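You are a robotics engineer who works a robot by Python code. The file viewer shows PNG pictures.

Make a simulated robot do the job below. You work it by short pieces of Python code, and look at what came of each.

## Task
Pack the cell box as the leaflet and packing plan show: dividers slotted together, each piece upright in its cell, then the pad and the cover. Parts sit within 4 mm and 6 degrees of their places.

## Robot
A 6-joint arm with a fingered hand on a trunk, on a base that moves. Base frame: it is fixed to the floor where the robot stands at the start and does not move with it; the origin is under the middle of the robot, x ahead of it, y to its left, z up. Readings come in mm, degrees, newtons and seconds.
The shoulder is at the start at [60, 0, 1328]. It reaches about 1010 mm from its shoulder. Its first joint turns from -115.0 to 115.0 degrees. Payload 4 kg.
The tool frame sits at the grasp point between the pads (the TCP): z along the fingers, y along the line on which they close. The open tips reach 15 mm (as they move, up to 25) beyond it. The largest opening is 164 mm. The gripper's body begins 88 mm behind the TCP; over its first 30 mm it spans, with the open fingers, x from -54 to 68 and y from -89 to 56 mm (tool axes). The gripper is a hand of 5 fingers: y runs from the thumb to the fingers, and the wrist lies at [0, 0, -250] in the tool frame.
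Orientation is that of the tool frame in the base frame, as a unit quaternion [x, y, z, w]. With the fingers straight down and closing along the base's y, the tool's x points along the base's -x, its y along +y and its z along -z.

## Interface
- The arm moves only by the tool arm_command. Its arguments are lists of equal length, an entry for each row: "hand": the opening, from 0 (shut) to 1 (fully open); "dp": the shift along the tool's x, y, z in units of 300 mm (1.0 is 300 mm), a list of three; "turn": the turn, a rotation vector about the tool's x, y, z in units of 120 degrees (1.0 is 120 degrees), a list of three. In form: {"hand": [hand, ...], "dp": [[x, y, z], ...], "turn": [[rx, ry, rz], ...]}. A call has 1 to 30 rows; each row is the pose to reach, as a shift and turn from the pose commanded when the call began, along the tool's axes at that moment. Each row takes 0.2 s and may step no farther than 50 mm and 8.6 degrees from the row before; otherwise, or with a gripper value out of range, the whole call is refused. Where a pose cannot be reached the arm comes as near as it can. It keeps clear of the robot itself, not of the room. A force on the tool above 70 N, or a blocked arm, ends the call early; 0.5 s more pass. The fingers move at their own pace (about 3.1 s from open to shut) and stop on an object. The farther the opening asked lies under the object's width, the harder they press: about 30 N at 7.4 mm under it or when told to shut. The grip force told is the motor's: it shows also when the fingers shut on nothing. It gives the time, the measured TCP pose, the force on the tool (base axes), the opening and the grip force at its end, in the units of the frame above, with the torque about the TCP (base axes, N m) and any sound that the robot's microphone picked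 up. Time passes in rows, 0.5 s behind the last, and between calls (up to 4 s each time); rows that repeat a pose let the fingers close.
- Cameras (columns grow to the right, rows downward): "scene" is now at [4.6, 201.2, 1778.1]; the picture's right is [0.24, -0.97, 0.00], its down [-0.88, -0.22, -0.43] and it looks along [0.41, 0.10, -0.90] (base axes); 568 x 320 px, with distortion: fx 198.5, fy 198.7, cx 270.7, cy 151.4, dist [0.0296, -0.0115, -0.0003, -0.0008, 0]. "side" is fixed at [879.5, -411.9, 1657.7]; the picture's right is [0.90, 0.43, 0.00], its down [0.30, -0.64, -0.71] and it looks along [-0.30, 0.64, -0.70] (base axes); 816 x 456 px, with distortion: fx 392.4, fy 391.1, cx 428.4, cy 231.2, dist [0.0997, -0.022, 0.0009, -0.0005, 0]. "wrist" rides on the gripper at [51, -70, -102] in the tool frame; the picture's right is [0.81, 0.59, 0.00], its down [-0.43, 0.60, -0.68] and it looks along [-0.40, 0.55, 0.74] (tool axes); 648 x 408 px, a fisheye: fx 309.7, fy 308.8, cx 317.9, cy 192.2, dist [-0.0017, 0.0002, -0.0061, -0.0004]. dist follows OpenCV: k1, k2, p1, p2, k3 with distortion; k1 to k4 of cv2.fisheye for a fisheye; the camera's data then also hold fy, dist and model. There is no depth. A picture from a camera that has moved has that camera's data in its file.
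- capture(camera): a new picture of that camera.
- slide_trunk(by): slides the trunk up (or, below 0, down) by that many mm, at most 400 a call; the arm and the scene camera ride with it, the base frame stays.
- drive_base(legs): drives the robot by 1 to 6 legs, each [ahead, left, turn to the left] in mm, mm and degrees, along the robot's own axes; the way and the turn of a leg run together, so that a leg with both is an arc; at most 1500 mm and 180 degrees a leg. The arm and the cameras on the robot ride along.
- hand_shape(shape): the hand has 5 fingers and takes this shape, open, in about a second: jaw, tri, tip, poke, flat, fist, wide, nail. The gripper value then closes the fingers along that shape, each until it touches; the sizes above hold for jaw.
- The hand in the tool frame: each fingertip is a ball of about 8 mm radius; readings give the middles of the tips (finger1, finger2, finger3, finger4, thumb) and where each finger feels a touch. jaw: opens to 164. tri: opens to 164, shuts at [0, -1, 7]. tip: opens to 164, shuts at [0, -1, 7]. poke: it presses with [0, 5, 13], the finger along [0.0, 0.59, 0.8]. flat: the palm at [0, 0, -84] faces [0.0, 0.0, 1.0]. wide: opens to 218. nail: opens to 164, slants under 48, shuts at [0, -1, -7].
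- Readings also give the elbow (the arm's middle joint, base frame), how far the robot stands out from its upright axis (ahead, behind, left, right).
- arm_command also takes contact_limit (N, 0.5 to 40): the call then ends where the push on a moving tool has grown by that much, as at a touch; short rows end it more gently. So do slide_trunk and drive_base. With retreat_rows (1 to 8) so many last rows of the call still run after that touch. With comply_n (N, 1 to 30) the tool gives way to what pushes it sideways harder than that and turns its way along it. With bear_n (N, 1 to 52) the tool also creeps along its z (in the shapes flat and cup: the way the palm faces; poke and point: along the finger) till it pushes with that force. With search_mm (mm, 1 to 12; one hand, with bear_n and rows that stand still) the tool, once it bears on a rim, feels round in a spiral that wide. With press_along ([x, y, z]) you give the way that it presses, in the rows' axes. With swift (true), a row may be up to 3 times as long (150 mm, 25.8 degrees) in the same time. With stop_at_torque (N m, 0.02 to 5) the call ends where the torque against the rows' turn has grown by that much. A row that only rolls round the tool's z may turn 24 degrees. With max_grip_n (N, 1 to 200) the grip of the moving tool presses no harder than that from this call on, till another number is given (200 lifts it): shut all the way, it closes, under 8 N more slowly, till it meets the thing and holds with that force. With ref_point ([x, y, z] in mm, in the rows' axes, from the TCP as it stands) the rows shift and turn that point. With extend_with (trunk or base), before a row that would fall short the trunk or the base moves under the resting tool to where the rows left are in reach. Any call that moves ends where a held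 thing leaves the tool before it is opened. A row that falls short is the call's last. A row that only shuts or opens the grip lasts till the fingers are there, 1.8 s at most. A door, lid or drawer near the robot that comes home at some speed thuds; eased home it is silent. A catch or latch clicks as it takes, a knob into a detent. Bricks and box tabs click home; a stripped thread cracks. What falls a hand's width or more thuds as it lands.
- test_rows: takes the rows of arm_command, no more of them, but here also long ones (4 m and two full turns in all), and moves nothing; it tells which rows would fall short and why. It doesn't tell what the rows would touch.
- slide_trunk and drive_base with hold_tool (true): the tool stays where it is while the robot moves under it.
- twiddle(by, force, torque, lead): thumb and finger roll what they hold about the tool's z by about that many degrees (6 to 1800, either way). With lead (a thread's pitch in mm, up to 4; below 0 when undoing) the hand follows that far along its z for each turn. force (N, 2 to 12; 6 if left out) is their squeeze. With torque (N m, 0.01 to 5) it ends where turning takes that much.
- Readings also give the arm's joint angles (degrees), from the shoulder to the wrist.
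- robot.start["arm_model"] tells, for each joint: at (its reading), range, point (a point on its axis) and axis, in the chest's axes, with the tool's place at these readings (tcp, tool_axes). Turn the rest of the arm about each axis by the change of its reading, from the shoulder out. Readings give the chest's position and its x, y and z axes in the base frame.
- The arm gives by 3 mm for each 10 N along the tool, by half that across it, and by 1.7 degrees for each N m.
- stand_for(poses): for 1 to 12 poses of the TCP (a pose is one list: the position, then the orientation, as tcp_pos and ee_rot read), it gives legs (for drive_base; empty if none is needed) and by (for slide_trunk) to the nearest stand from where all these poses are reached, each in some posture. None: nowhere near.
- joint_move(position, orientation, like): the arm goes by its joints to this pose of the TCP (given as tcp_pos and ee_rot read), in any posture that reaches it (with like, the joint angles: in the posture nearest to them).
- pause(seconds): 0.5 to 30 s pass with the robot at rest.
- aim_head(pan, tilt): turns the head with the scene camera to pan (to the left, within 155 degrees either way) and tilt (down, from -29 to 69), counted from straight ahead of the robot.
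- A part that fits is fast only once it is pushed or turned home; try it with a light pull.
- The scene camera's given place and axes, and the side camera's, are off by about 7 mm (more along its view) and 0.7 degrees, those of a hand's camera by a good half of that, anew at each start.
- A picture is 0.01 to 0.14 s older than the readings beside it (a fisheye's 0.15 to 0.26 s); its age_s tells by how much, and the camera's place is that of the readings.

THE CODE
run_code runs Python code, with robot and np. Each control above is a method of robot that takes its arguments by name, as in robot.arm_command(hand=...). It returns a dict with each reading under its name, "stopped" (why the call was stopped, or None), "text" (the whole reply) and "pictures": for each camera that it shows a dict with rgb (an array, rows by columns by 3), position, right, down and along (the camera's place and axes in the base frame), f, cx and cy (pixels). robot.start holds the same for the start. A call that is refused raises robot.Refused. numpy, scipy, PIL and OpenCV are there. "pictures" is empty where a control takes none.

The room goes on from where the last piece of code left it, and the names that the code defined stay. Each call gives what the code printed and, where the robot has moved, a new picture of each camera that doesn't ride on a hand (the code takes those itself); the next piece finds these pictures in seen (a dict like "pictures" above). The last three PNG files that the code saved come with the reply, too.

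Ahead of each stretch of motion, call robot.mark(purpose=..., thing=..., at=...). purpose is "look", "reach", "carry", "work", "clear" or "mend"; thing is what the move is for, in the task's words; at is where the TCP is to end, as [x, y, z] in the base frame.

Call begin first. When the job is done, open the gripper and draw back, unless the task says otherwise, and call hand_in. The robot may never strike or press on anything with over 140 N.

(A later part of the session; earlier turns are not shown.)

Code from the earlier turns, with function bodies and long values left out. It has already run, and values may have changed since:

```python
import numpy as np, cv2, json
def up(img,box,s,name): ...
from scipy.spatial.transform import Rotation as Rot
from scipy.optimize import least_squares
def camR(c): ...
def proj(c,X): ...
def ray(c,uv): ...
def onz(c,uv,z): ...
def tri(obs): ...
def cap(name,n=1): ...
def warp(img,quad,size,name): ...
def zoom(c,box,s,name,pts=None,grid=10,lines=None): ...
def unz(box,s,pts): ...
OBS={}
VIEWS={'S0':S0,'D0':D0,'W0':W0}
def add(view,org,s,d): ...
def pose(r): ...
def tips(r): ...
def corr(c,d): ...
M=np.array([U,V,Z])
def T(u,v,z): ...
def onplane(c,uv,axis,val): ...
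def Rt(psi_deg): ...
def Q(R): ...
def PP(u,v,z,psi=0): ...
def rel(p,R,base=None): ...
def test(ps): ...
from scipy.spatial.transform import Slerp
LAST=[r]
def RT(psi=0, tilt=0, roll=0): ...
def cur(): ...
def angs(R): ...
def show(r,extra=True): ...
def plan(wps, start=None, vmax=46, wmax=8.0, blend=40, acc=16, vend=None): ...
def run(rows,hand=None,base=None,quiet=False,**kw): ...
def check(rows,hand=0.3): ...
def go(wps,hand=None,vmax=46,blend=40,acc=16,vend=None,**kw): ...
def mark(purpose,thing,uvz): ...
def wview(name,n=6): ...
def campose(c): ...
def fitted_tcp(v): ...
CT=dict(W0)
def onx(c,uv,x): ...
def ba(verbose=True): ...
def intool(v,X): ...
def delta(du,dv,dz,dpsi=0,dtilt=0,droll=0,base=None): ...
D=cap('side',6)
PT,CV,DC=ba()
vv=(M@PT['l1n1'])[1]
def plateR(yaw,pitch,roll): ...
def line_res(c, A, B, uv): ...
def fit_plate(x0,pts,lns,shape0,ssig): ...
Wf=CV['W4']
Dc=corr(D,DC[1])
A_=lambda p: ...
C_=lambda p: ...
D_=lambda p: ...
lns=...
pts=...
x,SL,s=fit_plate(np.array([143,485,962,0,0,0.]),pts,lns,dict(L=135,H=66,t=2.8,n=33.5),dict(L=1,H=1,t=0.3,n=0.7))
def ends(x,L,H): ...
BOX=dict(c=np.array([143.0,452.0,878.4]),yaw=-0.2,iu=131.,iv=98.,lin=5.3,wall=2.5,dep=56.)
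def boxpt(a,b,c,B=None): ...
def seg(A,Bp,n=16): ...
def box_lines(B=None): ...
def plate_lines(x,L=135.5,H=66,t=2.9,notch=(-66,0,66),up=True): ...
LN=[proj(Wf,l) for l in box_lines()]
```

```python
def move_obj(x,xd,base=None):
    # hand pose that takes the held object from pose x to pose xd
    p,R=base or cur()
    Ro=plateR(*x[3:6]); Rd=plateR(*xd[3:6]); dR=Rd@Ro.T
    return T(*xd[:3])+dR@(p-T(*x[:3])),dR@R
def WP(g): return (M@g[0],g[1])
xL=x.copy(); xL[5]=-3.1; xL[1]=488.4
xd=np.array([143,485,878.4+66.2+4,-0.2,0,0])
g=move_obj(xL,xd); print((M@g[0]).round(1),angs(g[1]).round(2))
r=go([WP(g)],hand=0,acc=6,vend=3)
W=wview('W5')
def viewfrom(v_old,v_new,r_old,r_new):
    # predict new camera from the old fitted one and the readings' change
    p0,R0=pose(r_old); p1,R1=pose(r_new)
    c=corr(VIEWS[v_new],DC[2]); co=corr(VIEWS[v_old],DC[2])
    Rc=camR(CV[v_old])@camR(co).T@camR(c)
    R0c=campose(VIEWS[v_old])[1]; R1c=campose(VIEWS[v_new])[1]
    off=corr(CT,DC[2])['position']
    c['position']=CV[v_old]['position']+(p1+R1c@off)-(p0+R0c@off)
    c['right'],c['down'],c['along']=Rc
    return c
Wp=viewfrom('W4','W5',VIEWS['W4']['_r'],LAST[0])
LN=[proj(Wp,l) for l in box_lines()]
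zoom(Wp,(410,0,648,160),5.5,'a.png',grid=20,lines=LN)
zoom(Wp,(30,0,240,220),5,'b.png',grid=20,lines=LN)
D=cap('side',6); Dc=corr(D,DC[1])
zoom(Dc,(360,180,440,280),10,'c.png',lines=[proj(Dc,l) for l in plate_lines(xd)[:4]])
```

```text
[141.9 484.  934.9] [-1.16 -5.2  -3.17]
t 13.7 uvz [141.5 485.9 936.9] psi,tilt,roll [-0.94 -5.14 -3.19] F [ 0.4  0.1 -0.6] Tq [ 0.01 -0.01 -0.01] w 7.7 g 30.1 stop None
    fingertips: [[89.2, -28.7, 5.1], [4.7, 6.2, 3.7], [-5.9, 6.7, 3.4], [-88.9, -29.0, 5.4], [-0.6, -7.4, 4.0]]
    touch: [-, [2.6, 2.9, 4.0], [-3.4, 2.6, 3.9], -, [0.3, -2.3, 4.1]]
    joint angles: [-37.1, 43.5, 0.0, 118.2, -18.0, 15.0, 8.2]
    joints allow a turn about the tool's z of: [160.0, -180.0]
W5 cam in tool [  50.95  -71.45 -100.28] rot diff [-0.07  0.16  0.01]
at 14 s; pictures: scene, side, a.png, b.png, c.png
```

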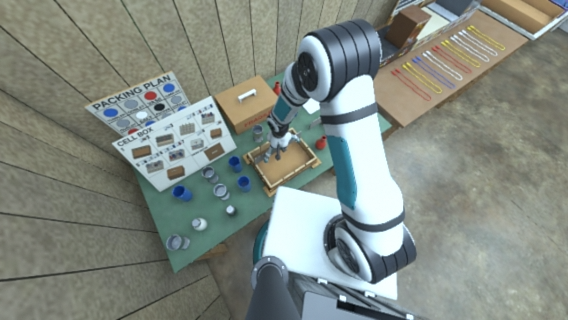

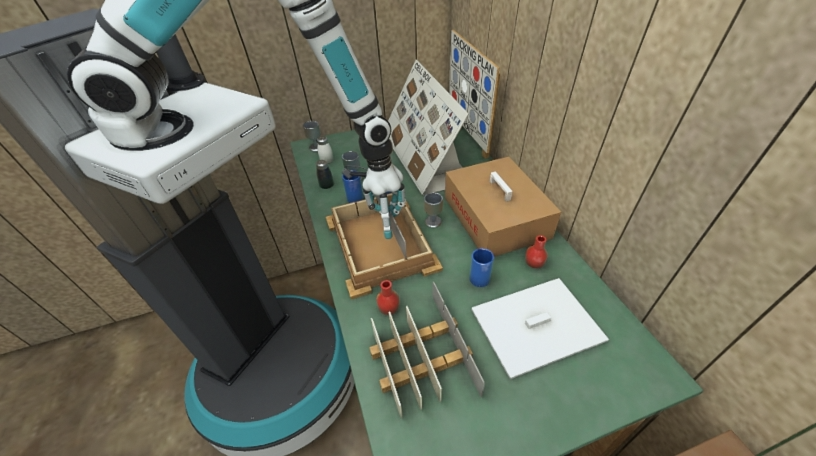

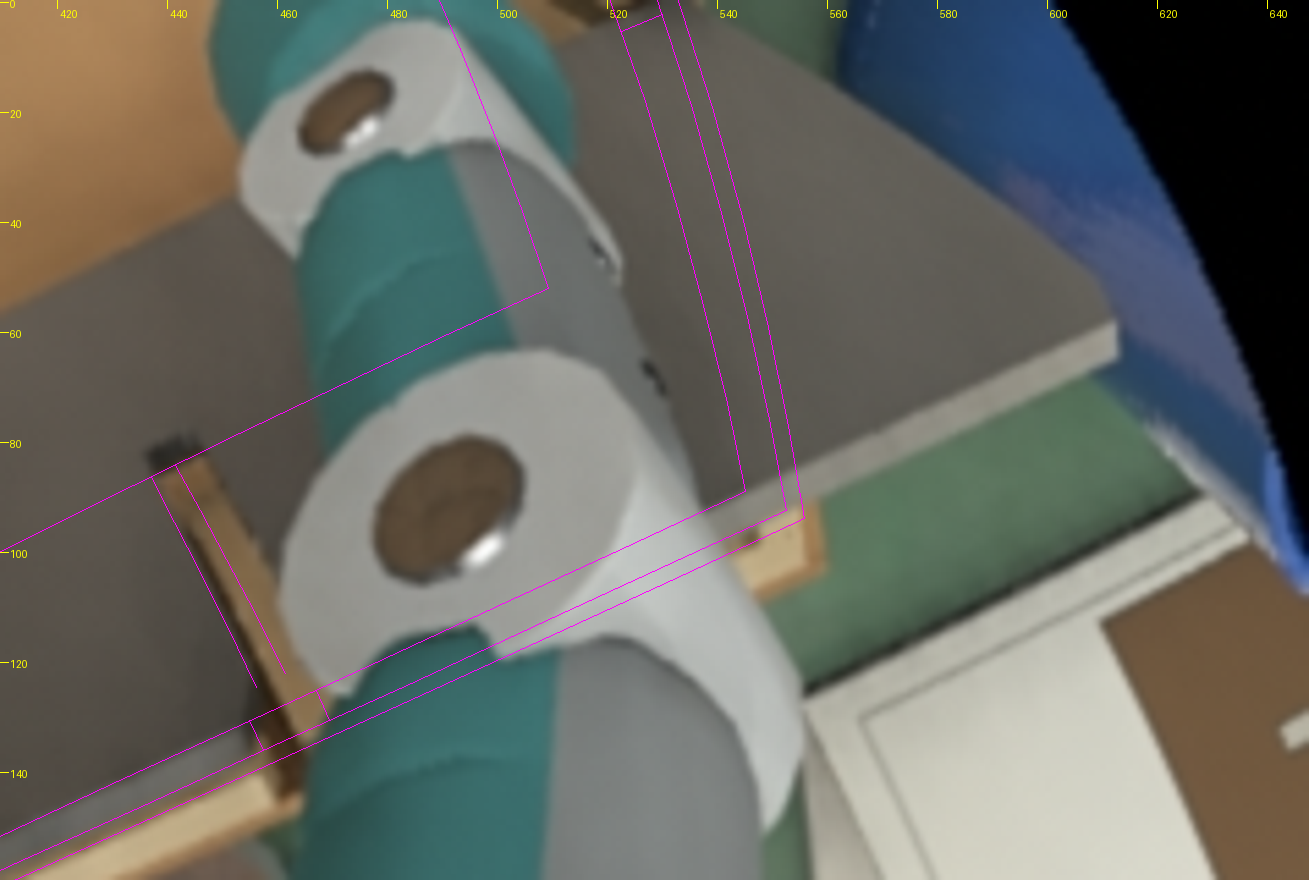

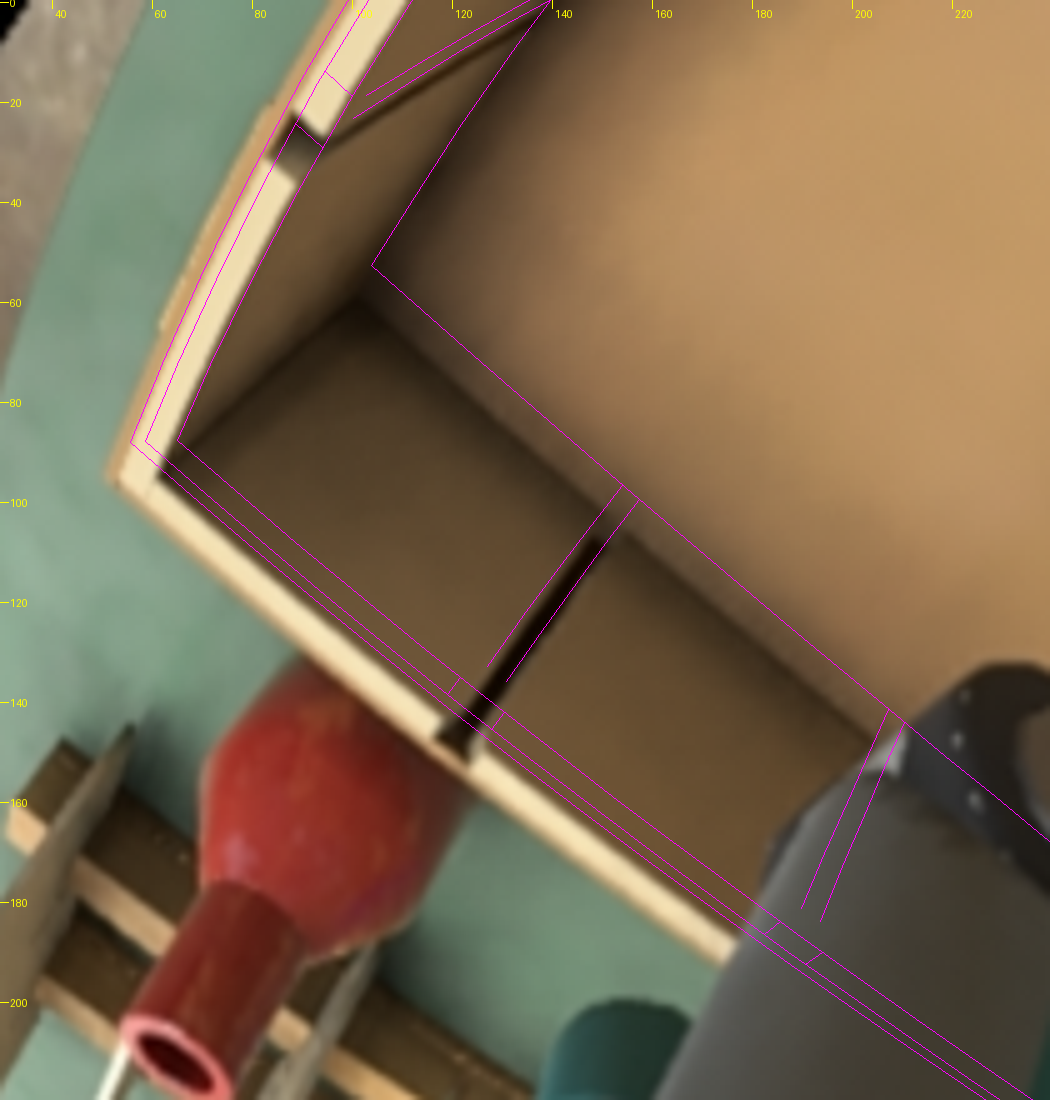

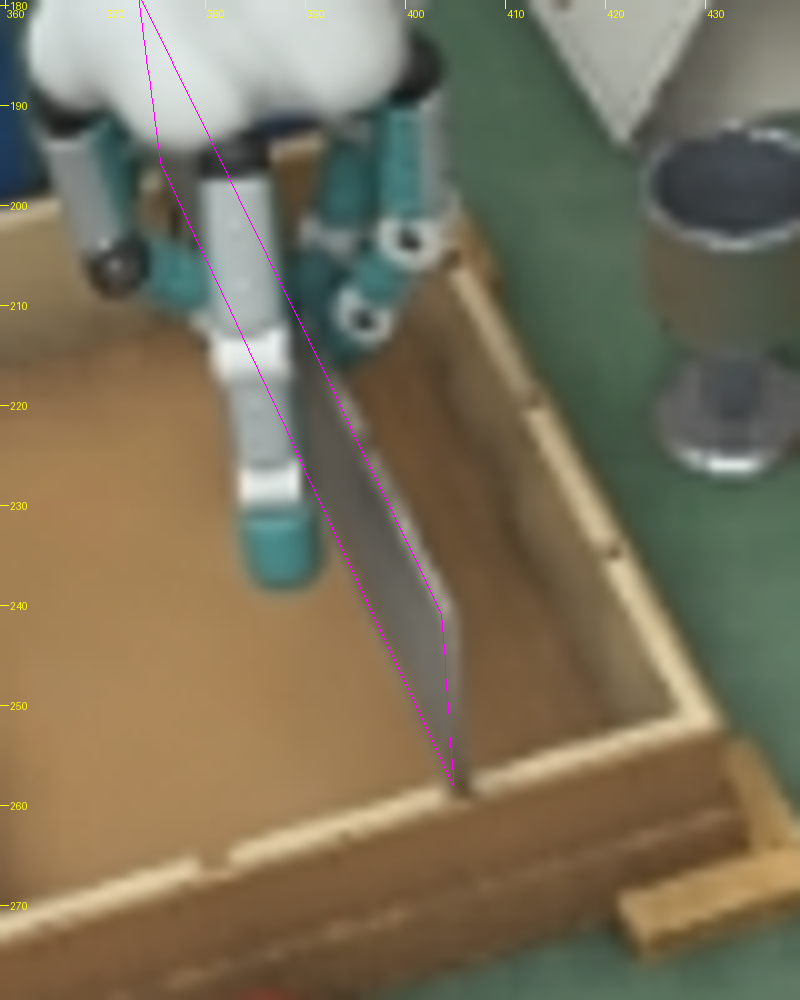

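```python
def fit_cam(c0,pts,sp=5,sr=0.5,lns=()):
    def res(d):
        c=corr(c0,d); r=[((proj(c,X)[0]-uv)/s) for X,uv,s in pts]
        for A,B,uv,s in lns: r.append(line_res(c,A,B,uv)/s)
        r.append(d/np.array([sp]*3+[sr]*3)); return np.concatenate(r)
    s=least_squares(res,np.zeros(6),loss='soft_l1',f_scale=2); c=corr(c0,s.x)
    print('cam shift uvz',(M@(c['position']-c0['position'])).round(1),'rot',s.x[3:].round(2),'cost',round(s.cost,1),'max',np.abs(s.fun).max().round(1))
    return c
B_=lambda p:unz((30,0),5,[p])[0]; A1=lambda p:unz((410,0),5.5,[p])[0]
BOX['iv']=97.5
iu,iv,l=BOX['iu'],BOX['iv'],BOX['lin']
pts=[(boxpt(iu,-iv,0),B_((157,480)),.5),(boxpt(iu+l,-iv-l,0),B_((120,481)),.7),(boxpt(iu+l/2,-33,0),B_((458,745)),.5),(boxpt(66,-iv-l/2,0),B_((295,148)),.5),
     (boxpt(-iu-l,iv+l,0),A1((806,566)),.5),(boxpt(-66+4.5,iv+l,0),A1((278,799)),.7),(boxpt(iu,-33,-56),B_((612,521)),.8),(PT['vase1'],B_((176,1058)),.7)]
W5=fit_cam(Wp,pts)
def tcp_of(c):
    ct=corr(CT,DC[2]); R=camR(c).T@camR(ct); return c['position']-R@ct['position'],R
for nm,c in [('W4',Wf),('W5',W5)]:
    p,R=tcp_of(c); print(nm,(M@p).round(1),angs(R).round(2))
for v in ['W4','W5']:
    p,R=campose(VIEWS[v]); print(v,'given',(M@p).round(1),angs(R).round(2),VIEWS[v]['age_s'])
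LN=[proj(W5,l) for l in box_lines()]
zoom(W5,(410,0,648,160),5.5,'a.png',grid=20,lines=LN)
zoom(W5,(30,0,240,220),5,'b.png',grid=20,lines=LN)
```

```text
cam shift uvz [-0.8 -3.2 -7.8] rot [ 0.25 -0.36  0.12] cost 6.0 max 1.6
W4 [144.  485.9 958.5] [-0.27 -5.   -0.12]
W5 [141.2 482.7 933.1] [-0.76 -5.35 -3.39]
W4 given [143.6 485.7 955.5] [-0.22 -4.85 -0.07] 0.227
W5 given [141.9 484.3 935. ] [-1.04 -5.19 -3.06] 0.237
at 14 s; pictures: a.png, b.png
```

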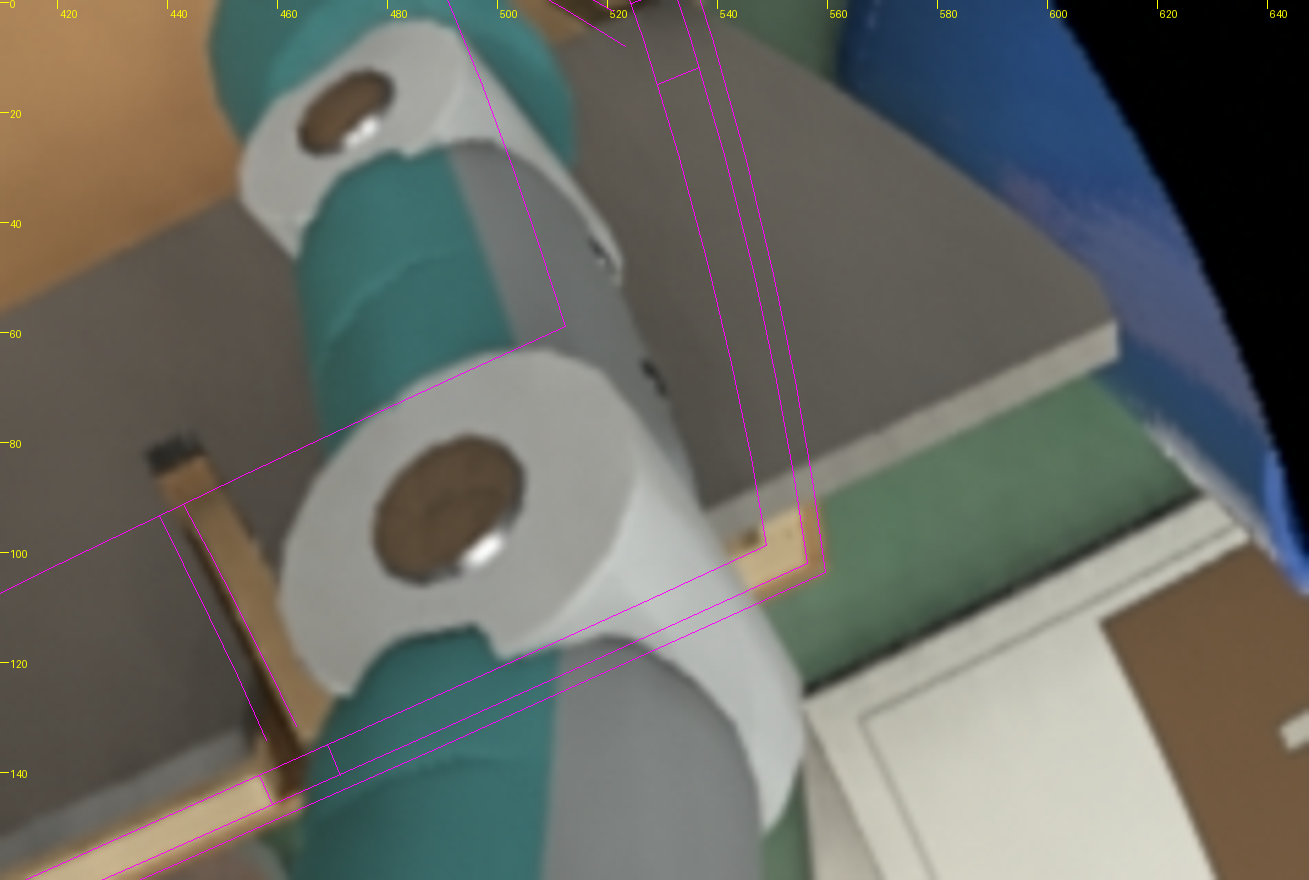

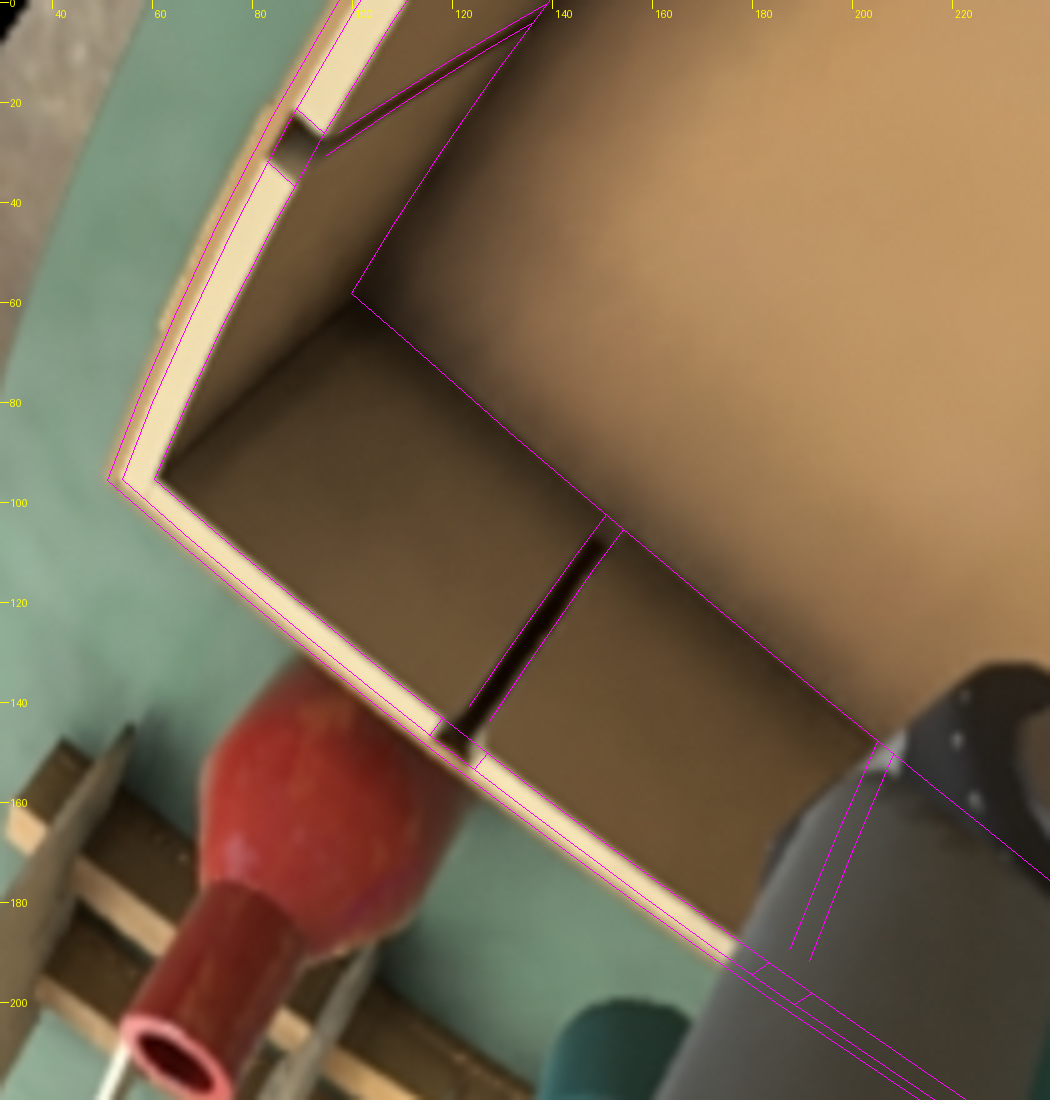

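```python
Wn=cap('wrist',6); print(np.abs(Wn['rgb'].astype(float)-VIEWS['W5']['rgb']).mean(),Wn['position'],VIEWS['W5']['position'],Wn['age_s'])
D=cap('side',6); Dc=corr(D,DC[1])
D2=lambda p:unz((360,180),10,[p])[0]
def plate_obs(c):
    return [(c,)+o[1:] for o in pts_pl],[(c,)+o[1:] for o in lns]
pts_pl=[(Wf,lambda S:(-66,-S['t']/2,-S['n']),C_([(1162,111)])[0],0.8),(Wf,lambda S:(0,-S['t']/2,0),C_([(461,754)])[0],0.8),(Wf,lambda S:(-61.2,-S['t']/2,0),C_([(1233,407)])[0],1.0)]
p_,l_=plate_obs(W5)
x1,SL,s=fit_plate(xd,p_,l_,dict(L=135.5,H=66,t=2.9,n=33.5),dict(L=.6,H=.6,t=0.2,n=0.5)); print(ends(x1,SL['L'],SL['H']))
x2,SL,s=fit_plate(xd,p_+[(Dc,lambda S:(S['L']-2,0,0),D2((448,604)),0.5)],l_+[(Dc,lambda S:((S['L'],0,-10),(S['L'],0,-50)),np.array([D2((453,630)),D2((459,760))]),0.5)],dict(L=135.5,H=66,t=2.9,n=33.5),dict(L=.6,H=.6,t=0.2,n=0.5)); print(ends(x2,SL['L'],SL['H']))
zoom(Dc,(385,225,425,270),24,'c.png',lines=[proj(Dc,l) for l in box_lines()],pts=proj(Dc,[T(*e) for e in ends(x2,135.5,66)]))
zoom(Dc,(385,225,425,270),24,'b.png')
zoom(Wn,(490,0,560,40),16,'a.png',lines=[proj(W5,l) for l in plate_lines(x2)])
```

```text
2.7408958182038248 [ 338.5  245.  1028.1] [ 338.5  245.  1028.1] 0.237
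pose [ 1.4138e+02  4.8465e+02  9.4355e+02  1.3000e-01 -5.0000e-02 -1.8000e-01] sd [0.27 0.52 0.56 0.29 0.33 0.33] {'L': np.float64(135.6), 'H': np.float64(66.1), 't': np.float64(2.9), 'n': np.float64(33.5)} cost 3.7 max 1.4
[[  5.9 484.1 877.4]
 [277.  484.8 877.6]
 [  5.8 484.3 943.4]
 [277.  485.  943.7]]
pose [ 1.4139e+02  4.8474e+02  9.4348e+02  2.5000e-01  4.0000e-02 -1.6000e-01] sd [0.22 0.36 0.39 0.21 0.25 0.32] {'L': np.float64(135.4), 'H': np.float64(66.1), 't': np.float64(3.0), 'n': np.float64(33.5)} cost 6.4 max 2.4
[[  6.  484.  877.5]
 [276.7 485.1 877.3]
 [  6.  484.2 943.6]
 [276.8 485.3 943.4]]
at 14 s; pictures: c.png, b.png, a.png
```

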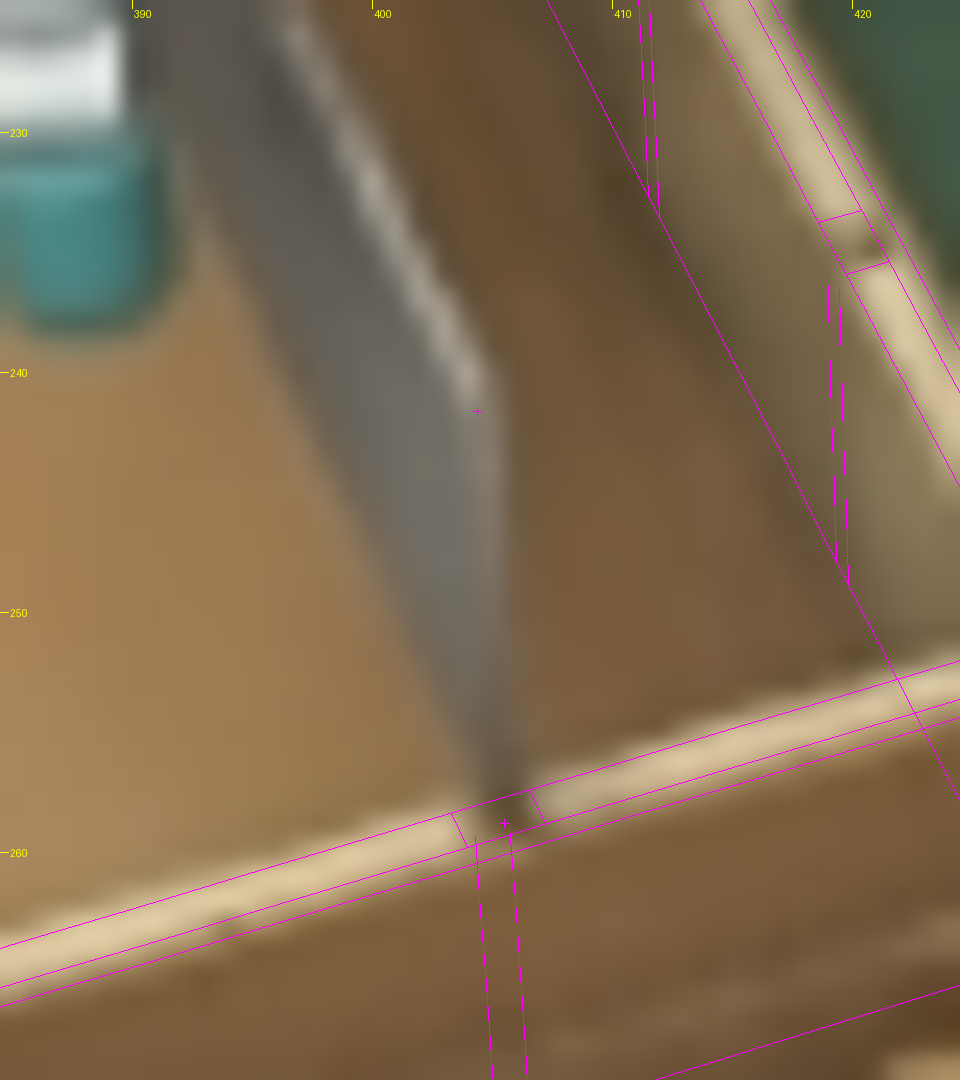

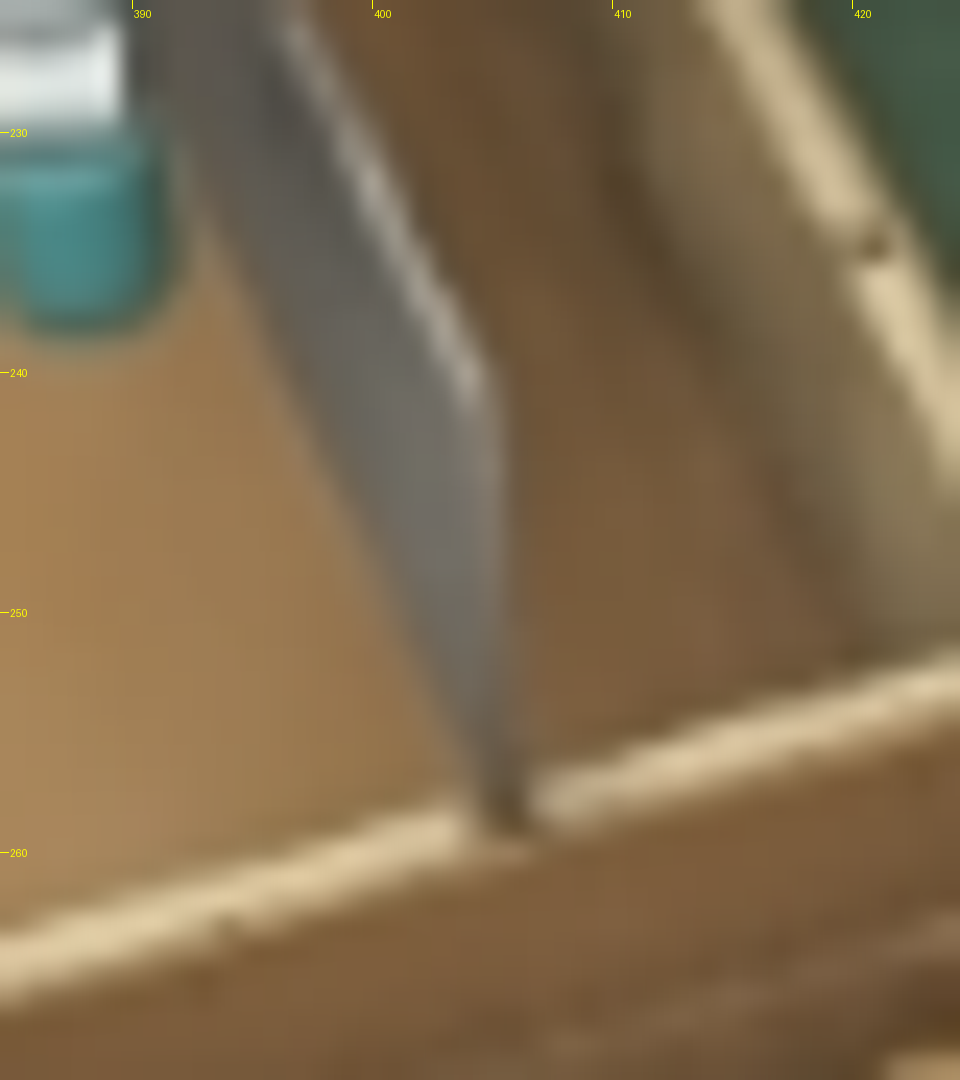

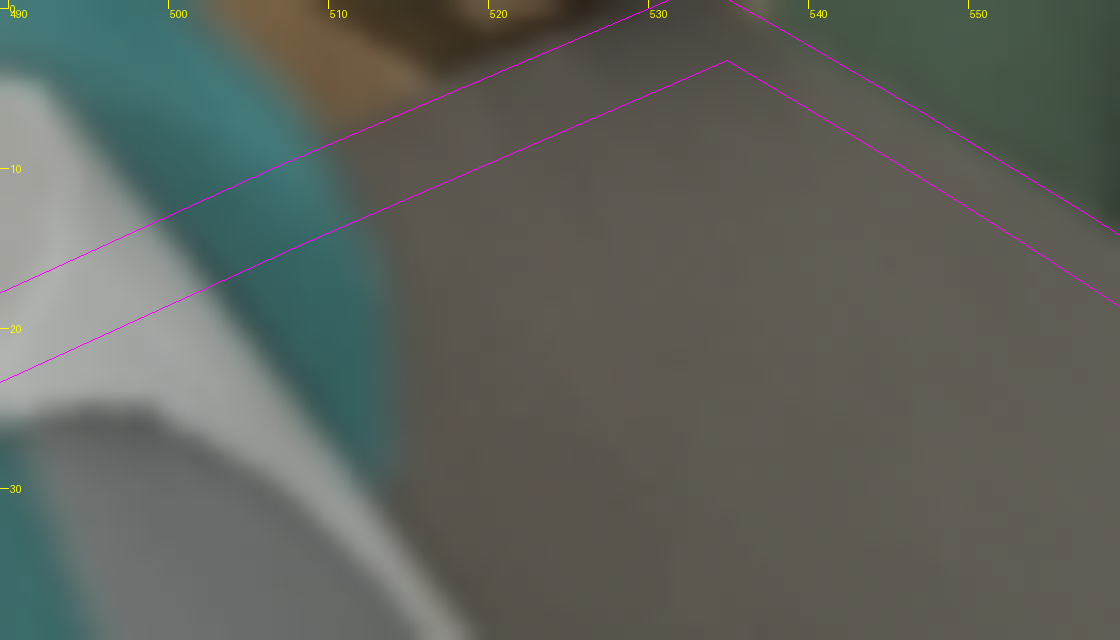

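```python
b=cur()
dzs=[0,1.5,3,4.5,6.5,9,12,16,20,25,30,35,40,45,49]
rows=[delta(1.6,0.3,-d,-0.4,base=b) for d in dzs]
r=run(rows,hand=0,contact_limit=5)
W=wview('W6'); zoom(W,(0,0,648,408),2,'c.png',grid=50)
```

```text
t 16.2 uvz [144.1 485.2 919. ] psi,tilt,roll [-1.46 -5.3  -3.4 ] F [-3.   1.2  0.3] Tq [-0.02  0.02  0.  ] w 6.7 g 25.4 stop stopped in row 10: the force on the tool changed by as much as was asked; the commanded pose now lies on the row's line, as far along as the tool got
    fingertips: [[89.2, -28.7, 5.1], [5.1, 1.9, 2.7], [-6.5, 3.1, 3.4], [-88.9, -29.0, 5.4], [-0.2, -4.9, 2.4]]
    touch: [-, [2.2, -0.6, 3.1], [-3.0, -0.2, 3.0], -, [-0.5, -6.5, 4.1]]
    joint angles: [-36.9, 46.2, 0.0, 117.3, -21.7, 13.1, 12.1]
    joints allow a turn about the tool's z of: [160.0, -180.0]
    stopped in row 10: the force on the tool changed by as much as was asked; the commanded pose now lies on the row's line, as far along as the tool got
W6 cam in tool [ 51.76 -71.89 -99.13] rot diff [ 0.    0.07 -0.05]
at 16 s; pictures: scene, side, c.png
```

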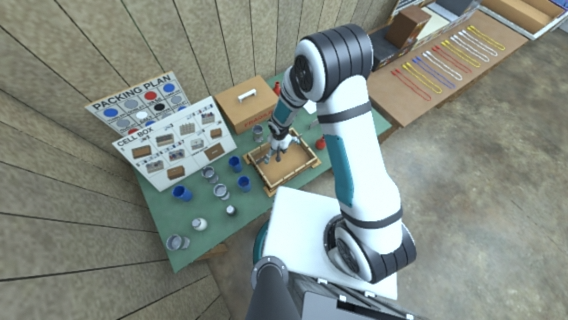

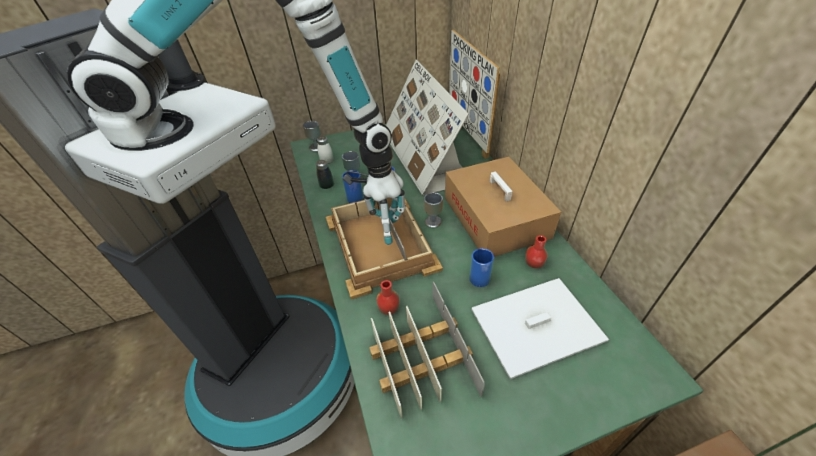

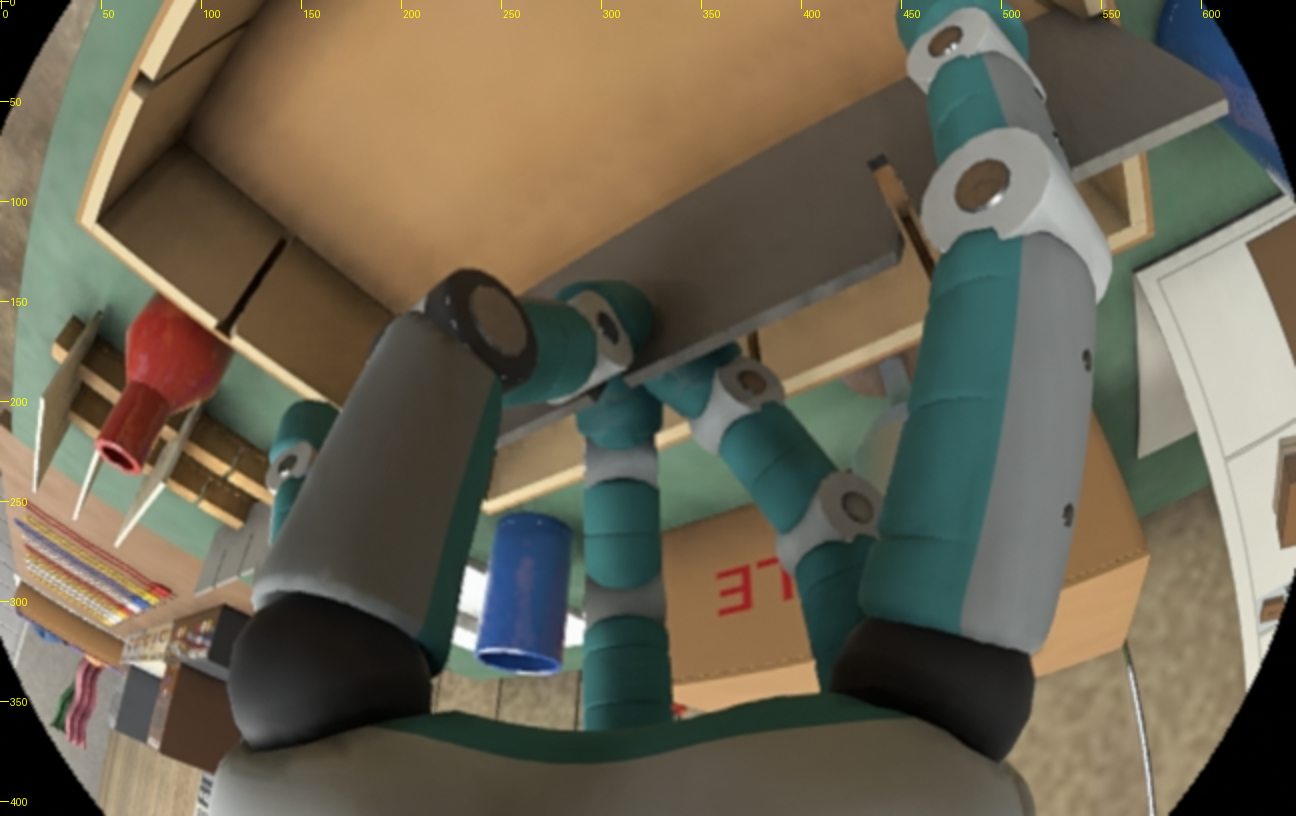

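```python
D=cap('side',6); Dc=corr(D,DC[1])
zoom(Dc,(355,180,435,280),10,'a.png')
zoom(W,(230,110,430,250),6,'b.png',grid=20)
zoom(W,(410,0,648,160),5.5,'c.png',grid=20)
```

```text
at 16 s; pictures: a.png, b.png, c.png
```

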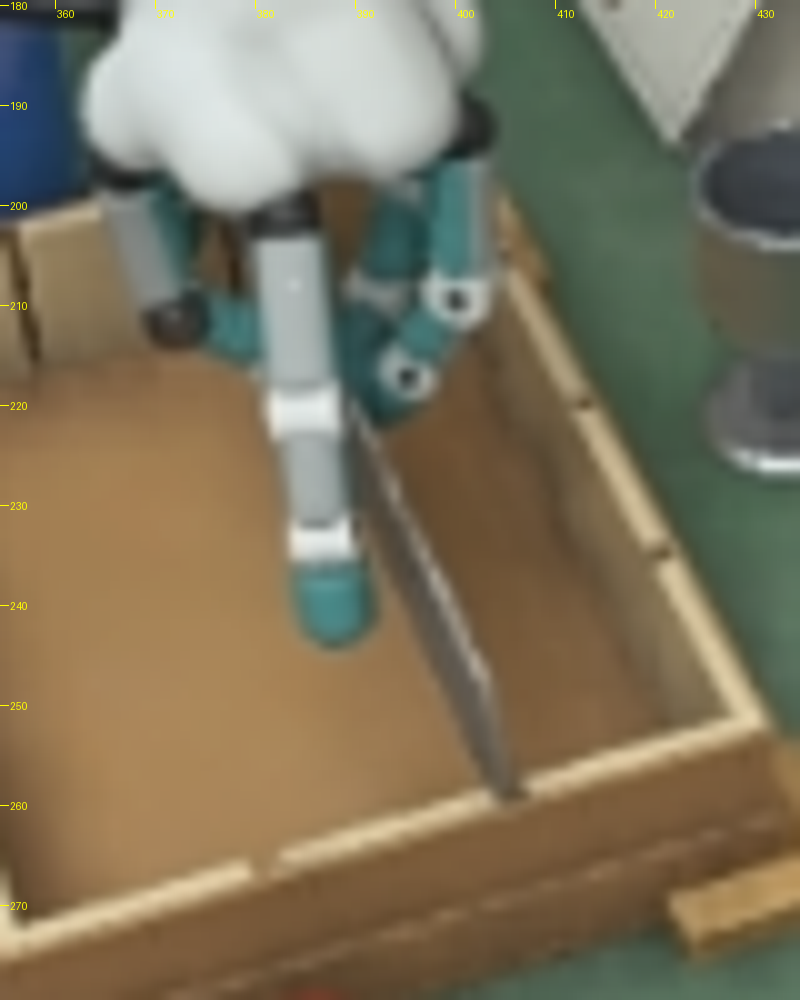

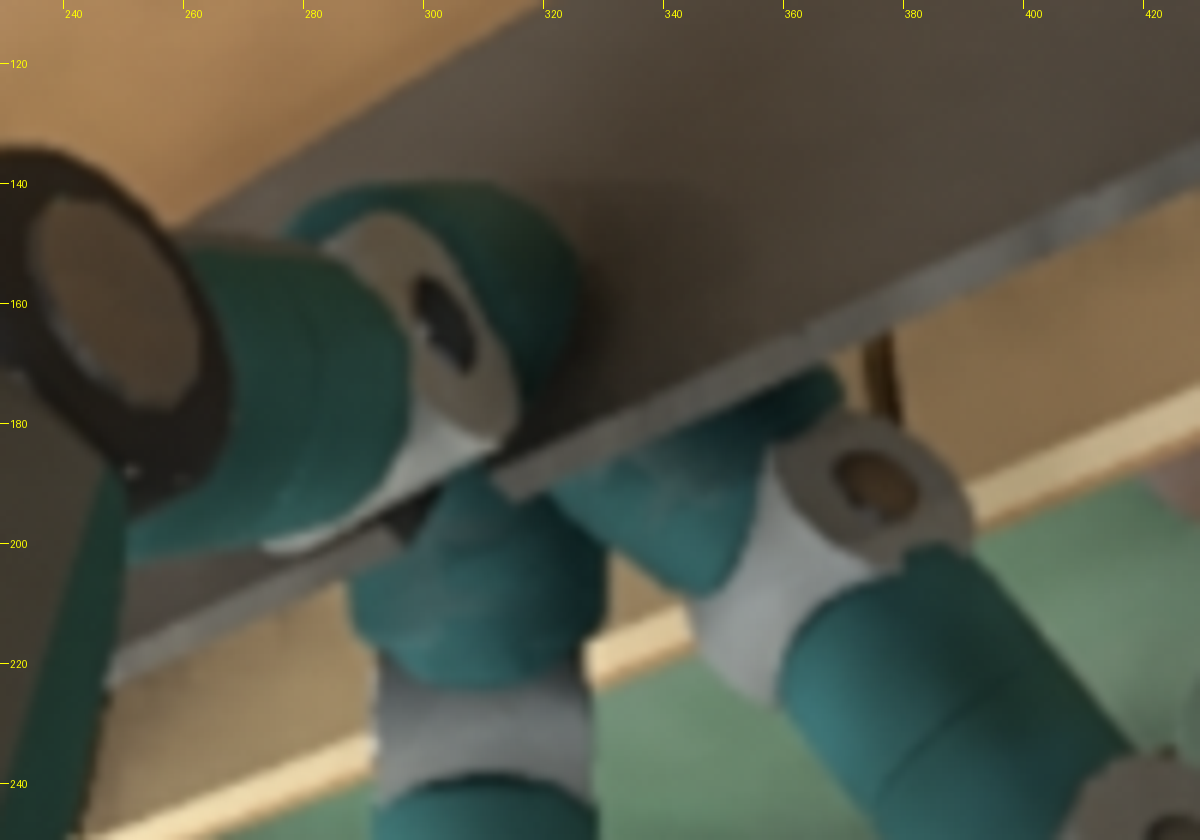

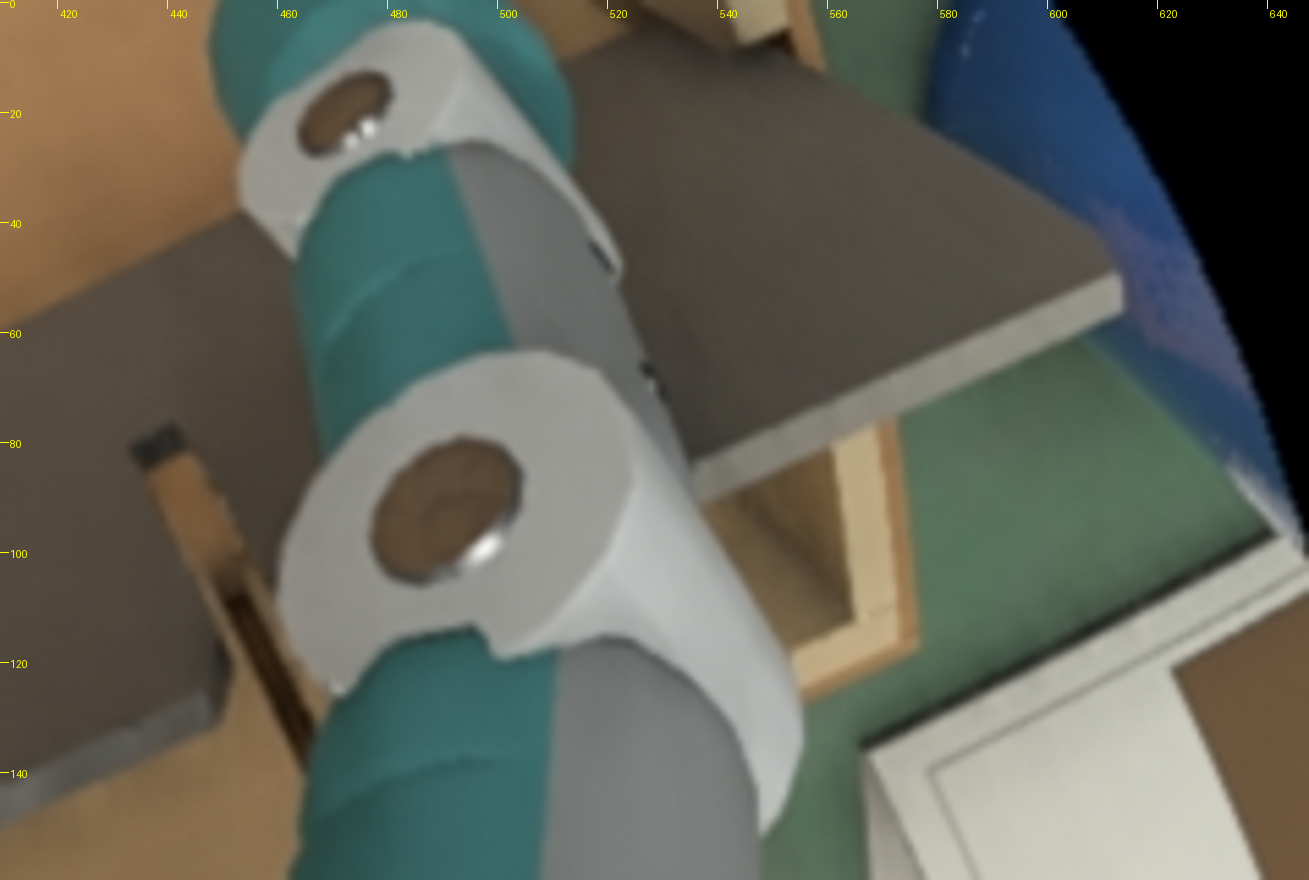

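```python
zoom(W,(30,0,240,220),5,'b.png',grid=20)
F2=lambda p:unz((0,0),2,[p])[0]; B2=lambda p:unz((230,110),6,p)
pts=[(boxpt(iu,-iv,0),F2((97,223)),.7),(boxpt(iu+l/2,-33,0),F2((226,332)),.7),(boxpt(66,-iv-l/2,0),F2((142,86)),.7),
     (boxpt(-iu-l,iv+l,0),A1((899,642)),.5),(boxpt(-iu,iv,0),A1((855,620)),.5),(boxpt(-iu,33-4.5,0),A1((738,46)),.7),(boxpt(iu,-33,-56),F2((291,235)),.8),(PT['vase1'],F2((119,456)),.7)]
W6=fit_cam(W,pts)
p,R=tcp_of(W6); print((M@p).round(1),angs(R).round(2))
l_=[(W6,lns[0][1],np.r_[A_([(695,464),(1115,272),(205,690),(5,783)]),B2([(495,472),(385,526),(110,655)])],.6),
    (W6,lns[1][1],np.r_[A_([(706,502),(1122,311),(218,727)]),B2([(520,502),(345,580),(110,686),(900,328)])],.6),
    (W6,lns[2][1],np.r_[A_([(2,326),(240,210),(575,65)]),B2([(180,228),(530,2)])],.6),
    (W6,lns[3][1],A_([(830,73),(925,124),(1095,230)]),.6)]
p_=[(W6,pts_pl[0][1],A1((151,434)),.8),(W6,pts_pl[1][1],B2([(440,498)])[0],.8)]
x3,SL,s=fit_plate(np.array([143,483,926,0,0,3.]),p_,l_,dict(L=135.5,H=66,t=2.9,n=33.5),dict(L=.6,H=.6,t=0.2,n=0.5)); print(ends(x3,SL['L'],SL['H']))
```

```text
cam shift uvz [-1.8 -0.3 -0.8] rot [0.12 0.08 0.28] cost 3.7 max 1.3
[142.2 483.1 915.3] [-1.41 -5.59 -3.34]
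pose [ 1.4346e+02  4.7985e+02  9.2673e+02 -3.2000e-01  9.0000e-02  5.0000e+00] sd [0.46 0.6  0.71 0.38 0.46 0.3 ] {'L': np.float64(135.8), 'H': np.float64(65.9), 't': np.float64(2.9), 'n': np.float64(33.5)} cost 5.9 max 2.6
[[  7.6 486.3 861.3]
 [279.2 484.8 860.9]
 [  7.6 480.6 927. ]
 [279.3 479.1 926.5]]
at 16 s; pictures: b.png
```

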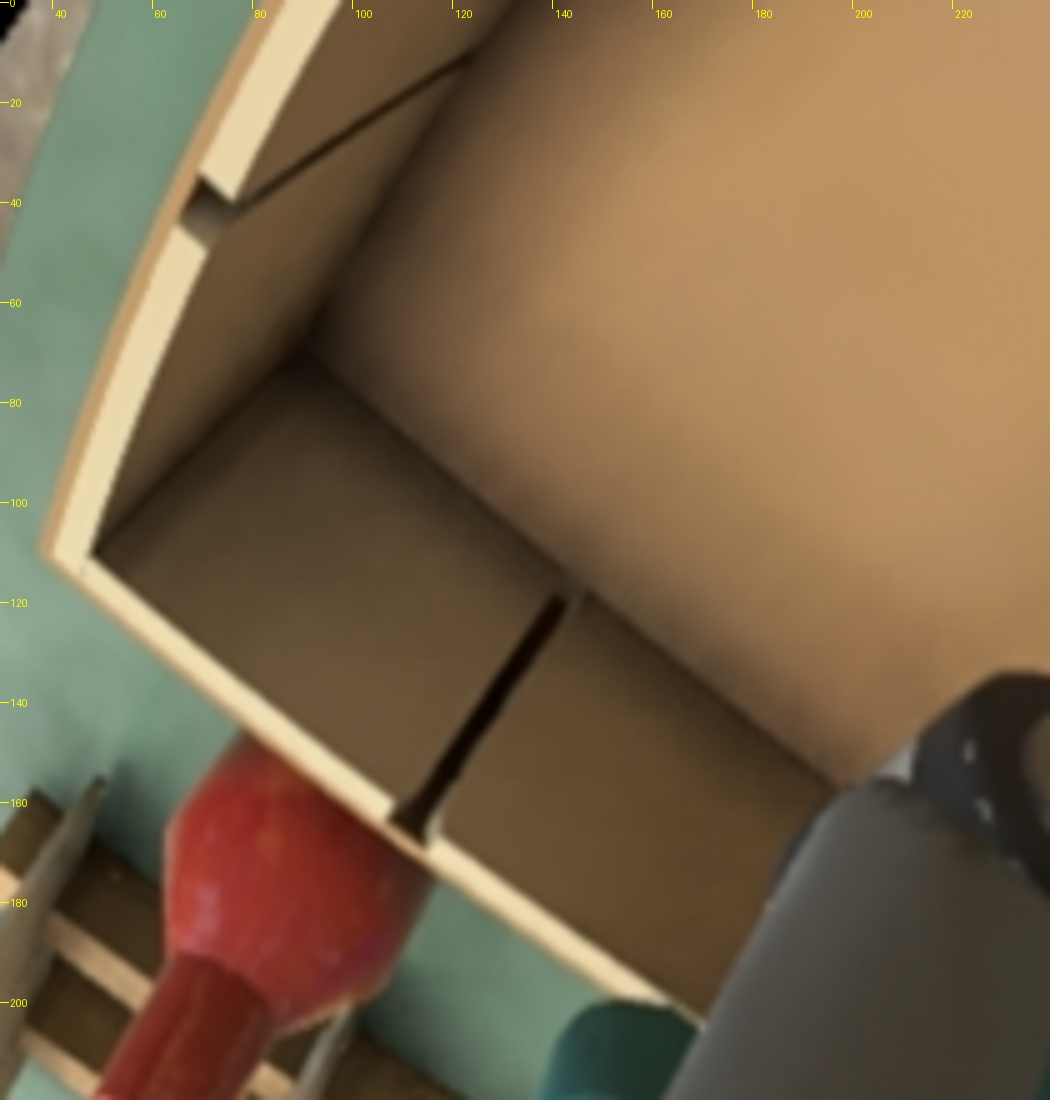

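```python
b=cur()
g=move_obj(x3,np.array([142.7,485,926.7,-0.2,0,0.5]))
print((M@g[0]).round(1),angs(g[1]).round(2))
mid=((b[0]+g[0])/2,Slerp([0,1],Rot.from_matrix([b[1],g[1]]))(0.5).as_matrix())
rows=[mid,g]+[delta(0,0,-d,base=g) for d in [3,7,12,17,22,27,31,34,36,38,39.5,41,42.5]]
r=run(rows,hand=0,contact_limit=8)
W=wview('W7'); zoom(W,(0,0,648,408),2,'c.png',grid=50)
```

```text
[143.4 489.7 918.6] [-0.92 -5.47  1.11]
t 19.3 uvz [143.7 489.8 877.1] psi,tilt,roll [-1.09 -5.6   1.32] F [-0.4  0.1  3.9] Tq [-0.08  0.05  0.  ] w 6.4 g 30.8 stop None
    fingertips: [[89.2, -28.7, 5.1], [5.1, 1.9, 2.7], [-6.4, 1.8, 3.3], [-88.9, -29.0, 5.4], [-0.2, -4.9, 2.4]]
    touch: [-, [3.0, 0.2, 4.6], [-3.4, 0.5, 4.1], -, [-0.2, -5.6, 5.1]]
    joint angles: [-37.6, 53.8, 0.0, 109.9, -19.2, 17.6, 10.0]
    joints allow a turn about the tool's z of: [160.0, -180.0]
W7 cam in tool [  50.11  -69.67 -102.01] rot diff [-0.16  0.02  0.04]
at 19 s; pictures: scene, side, c.png
```

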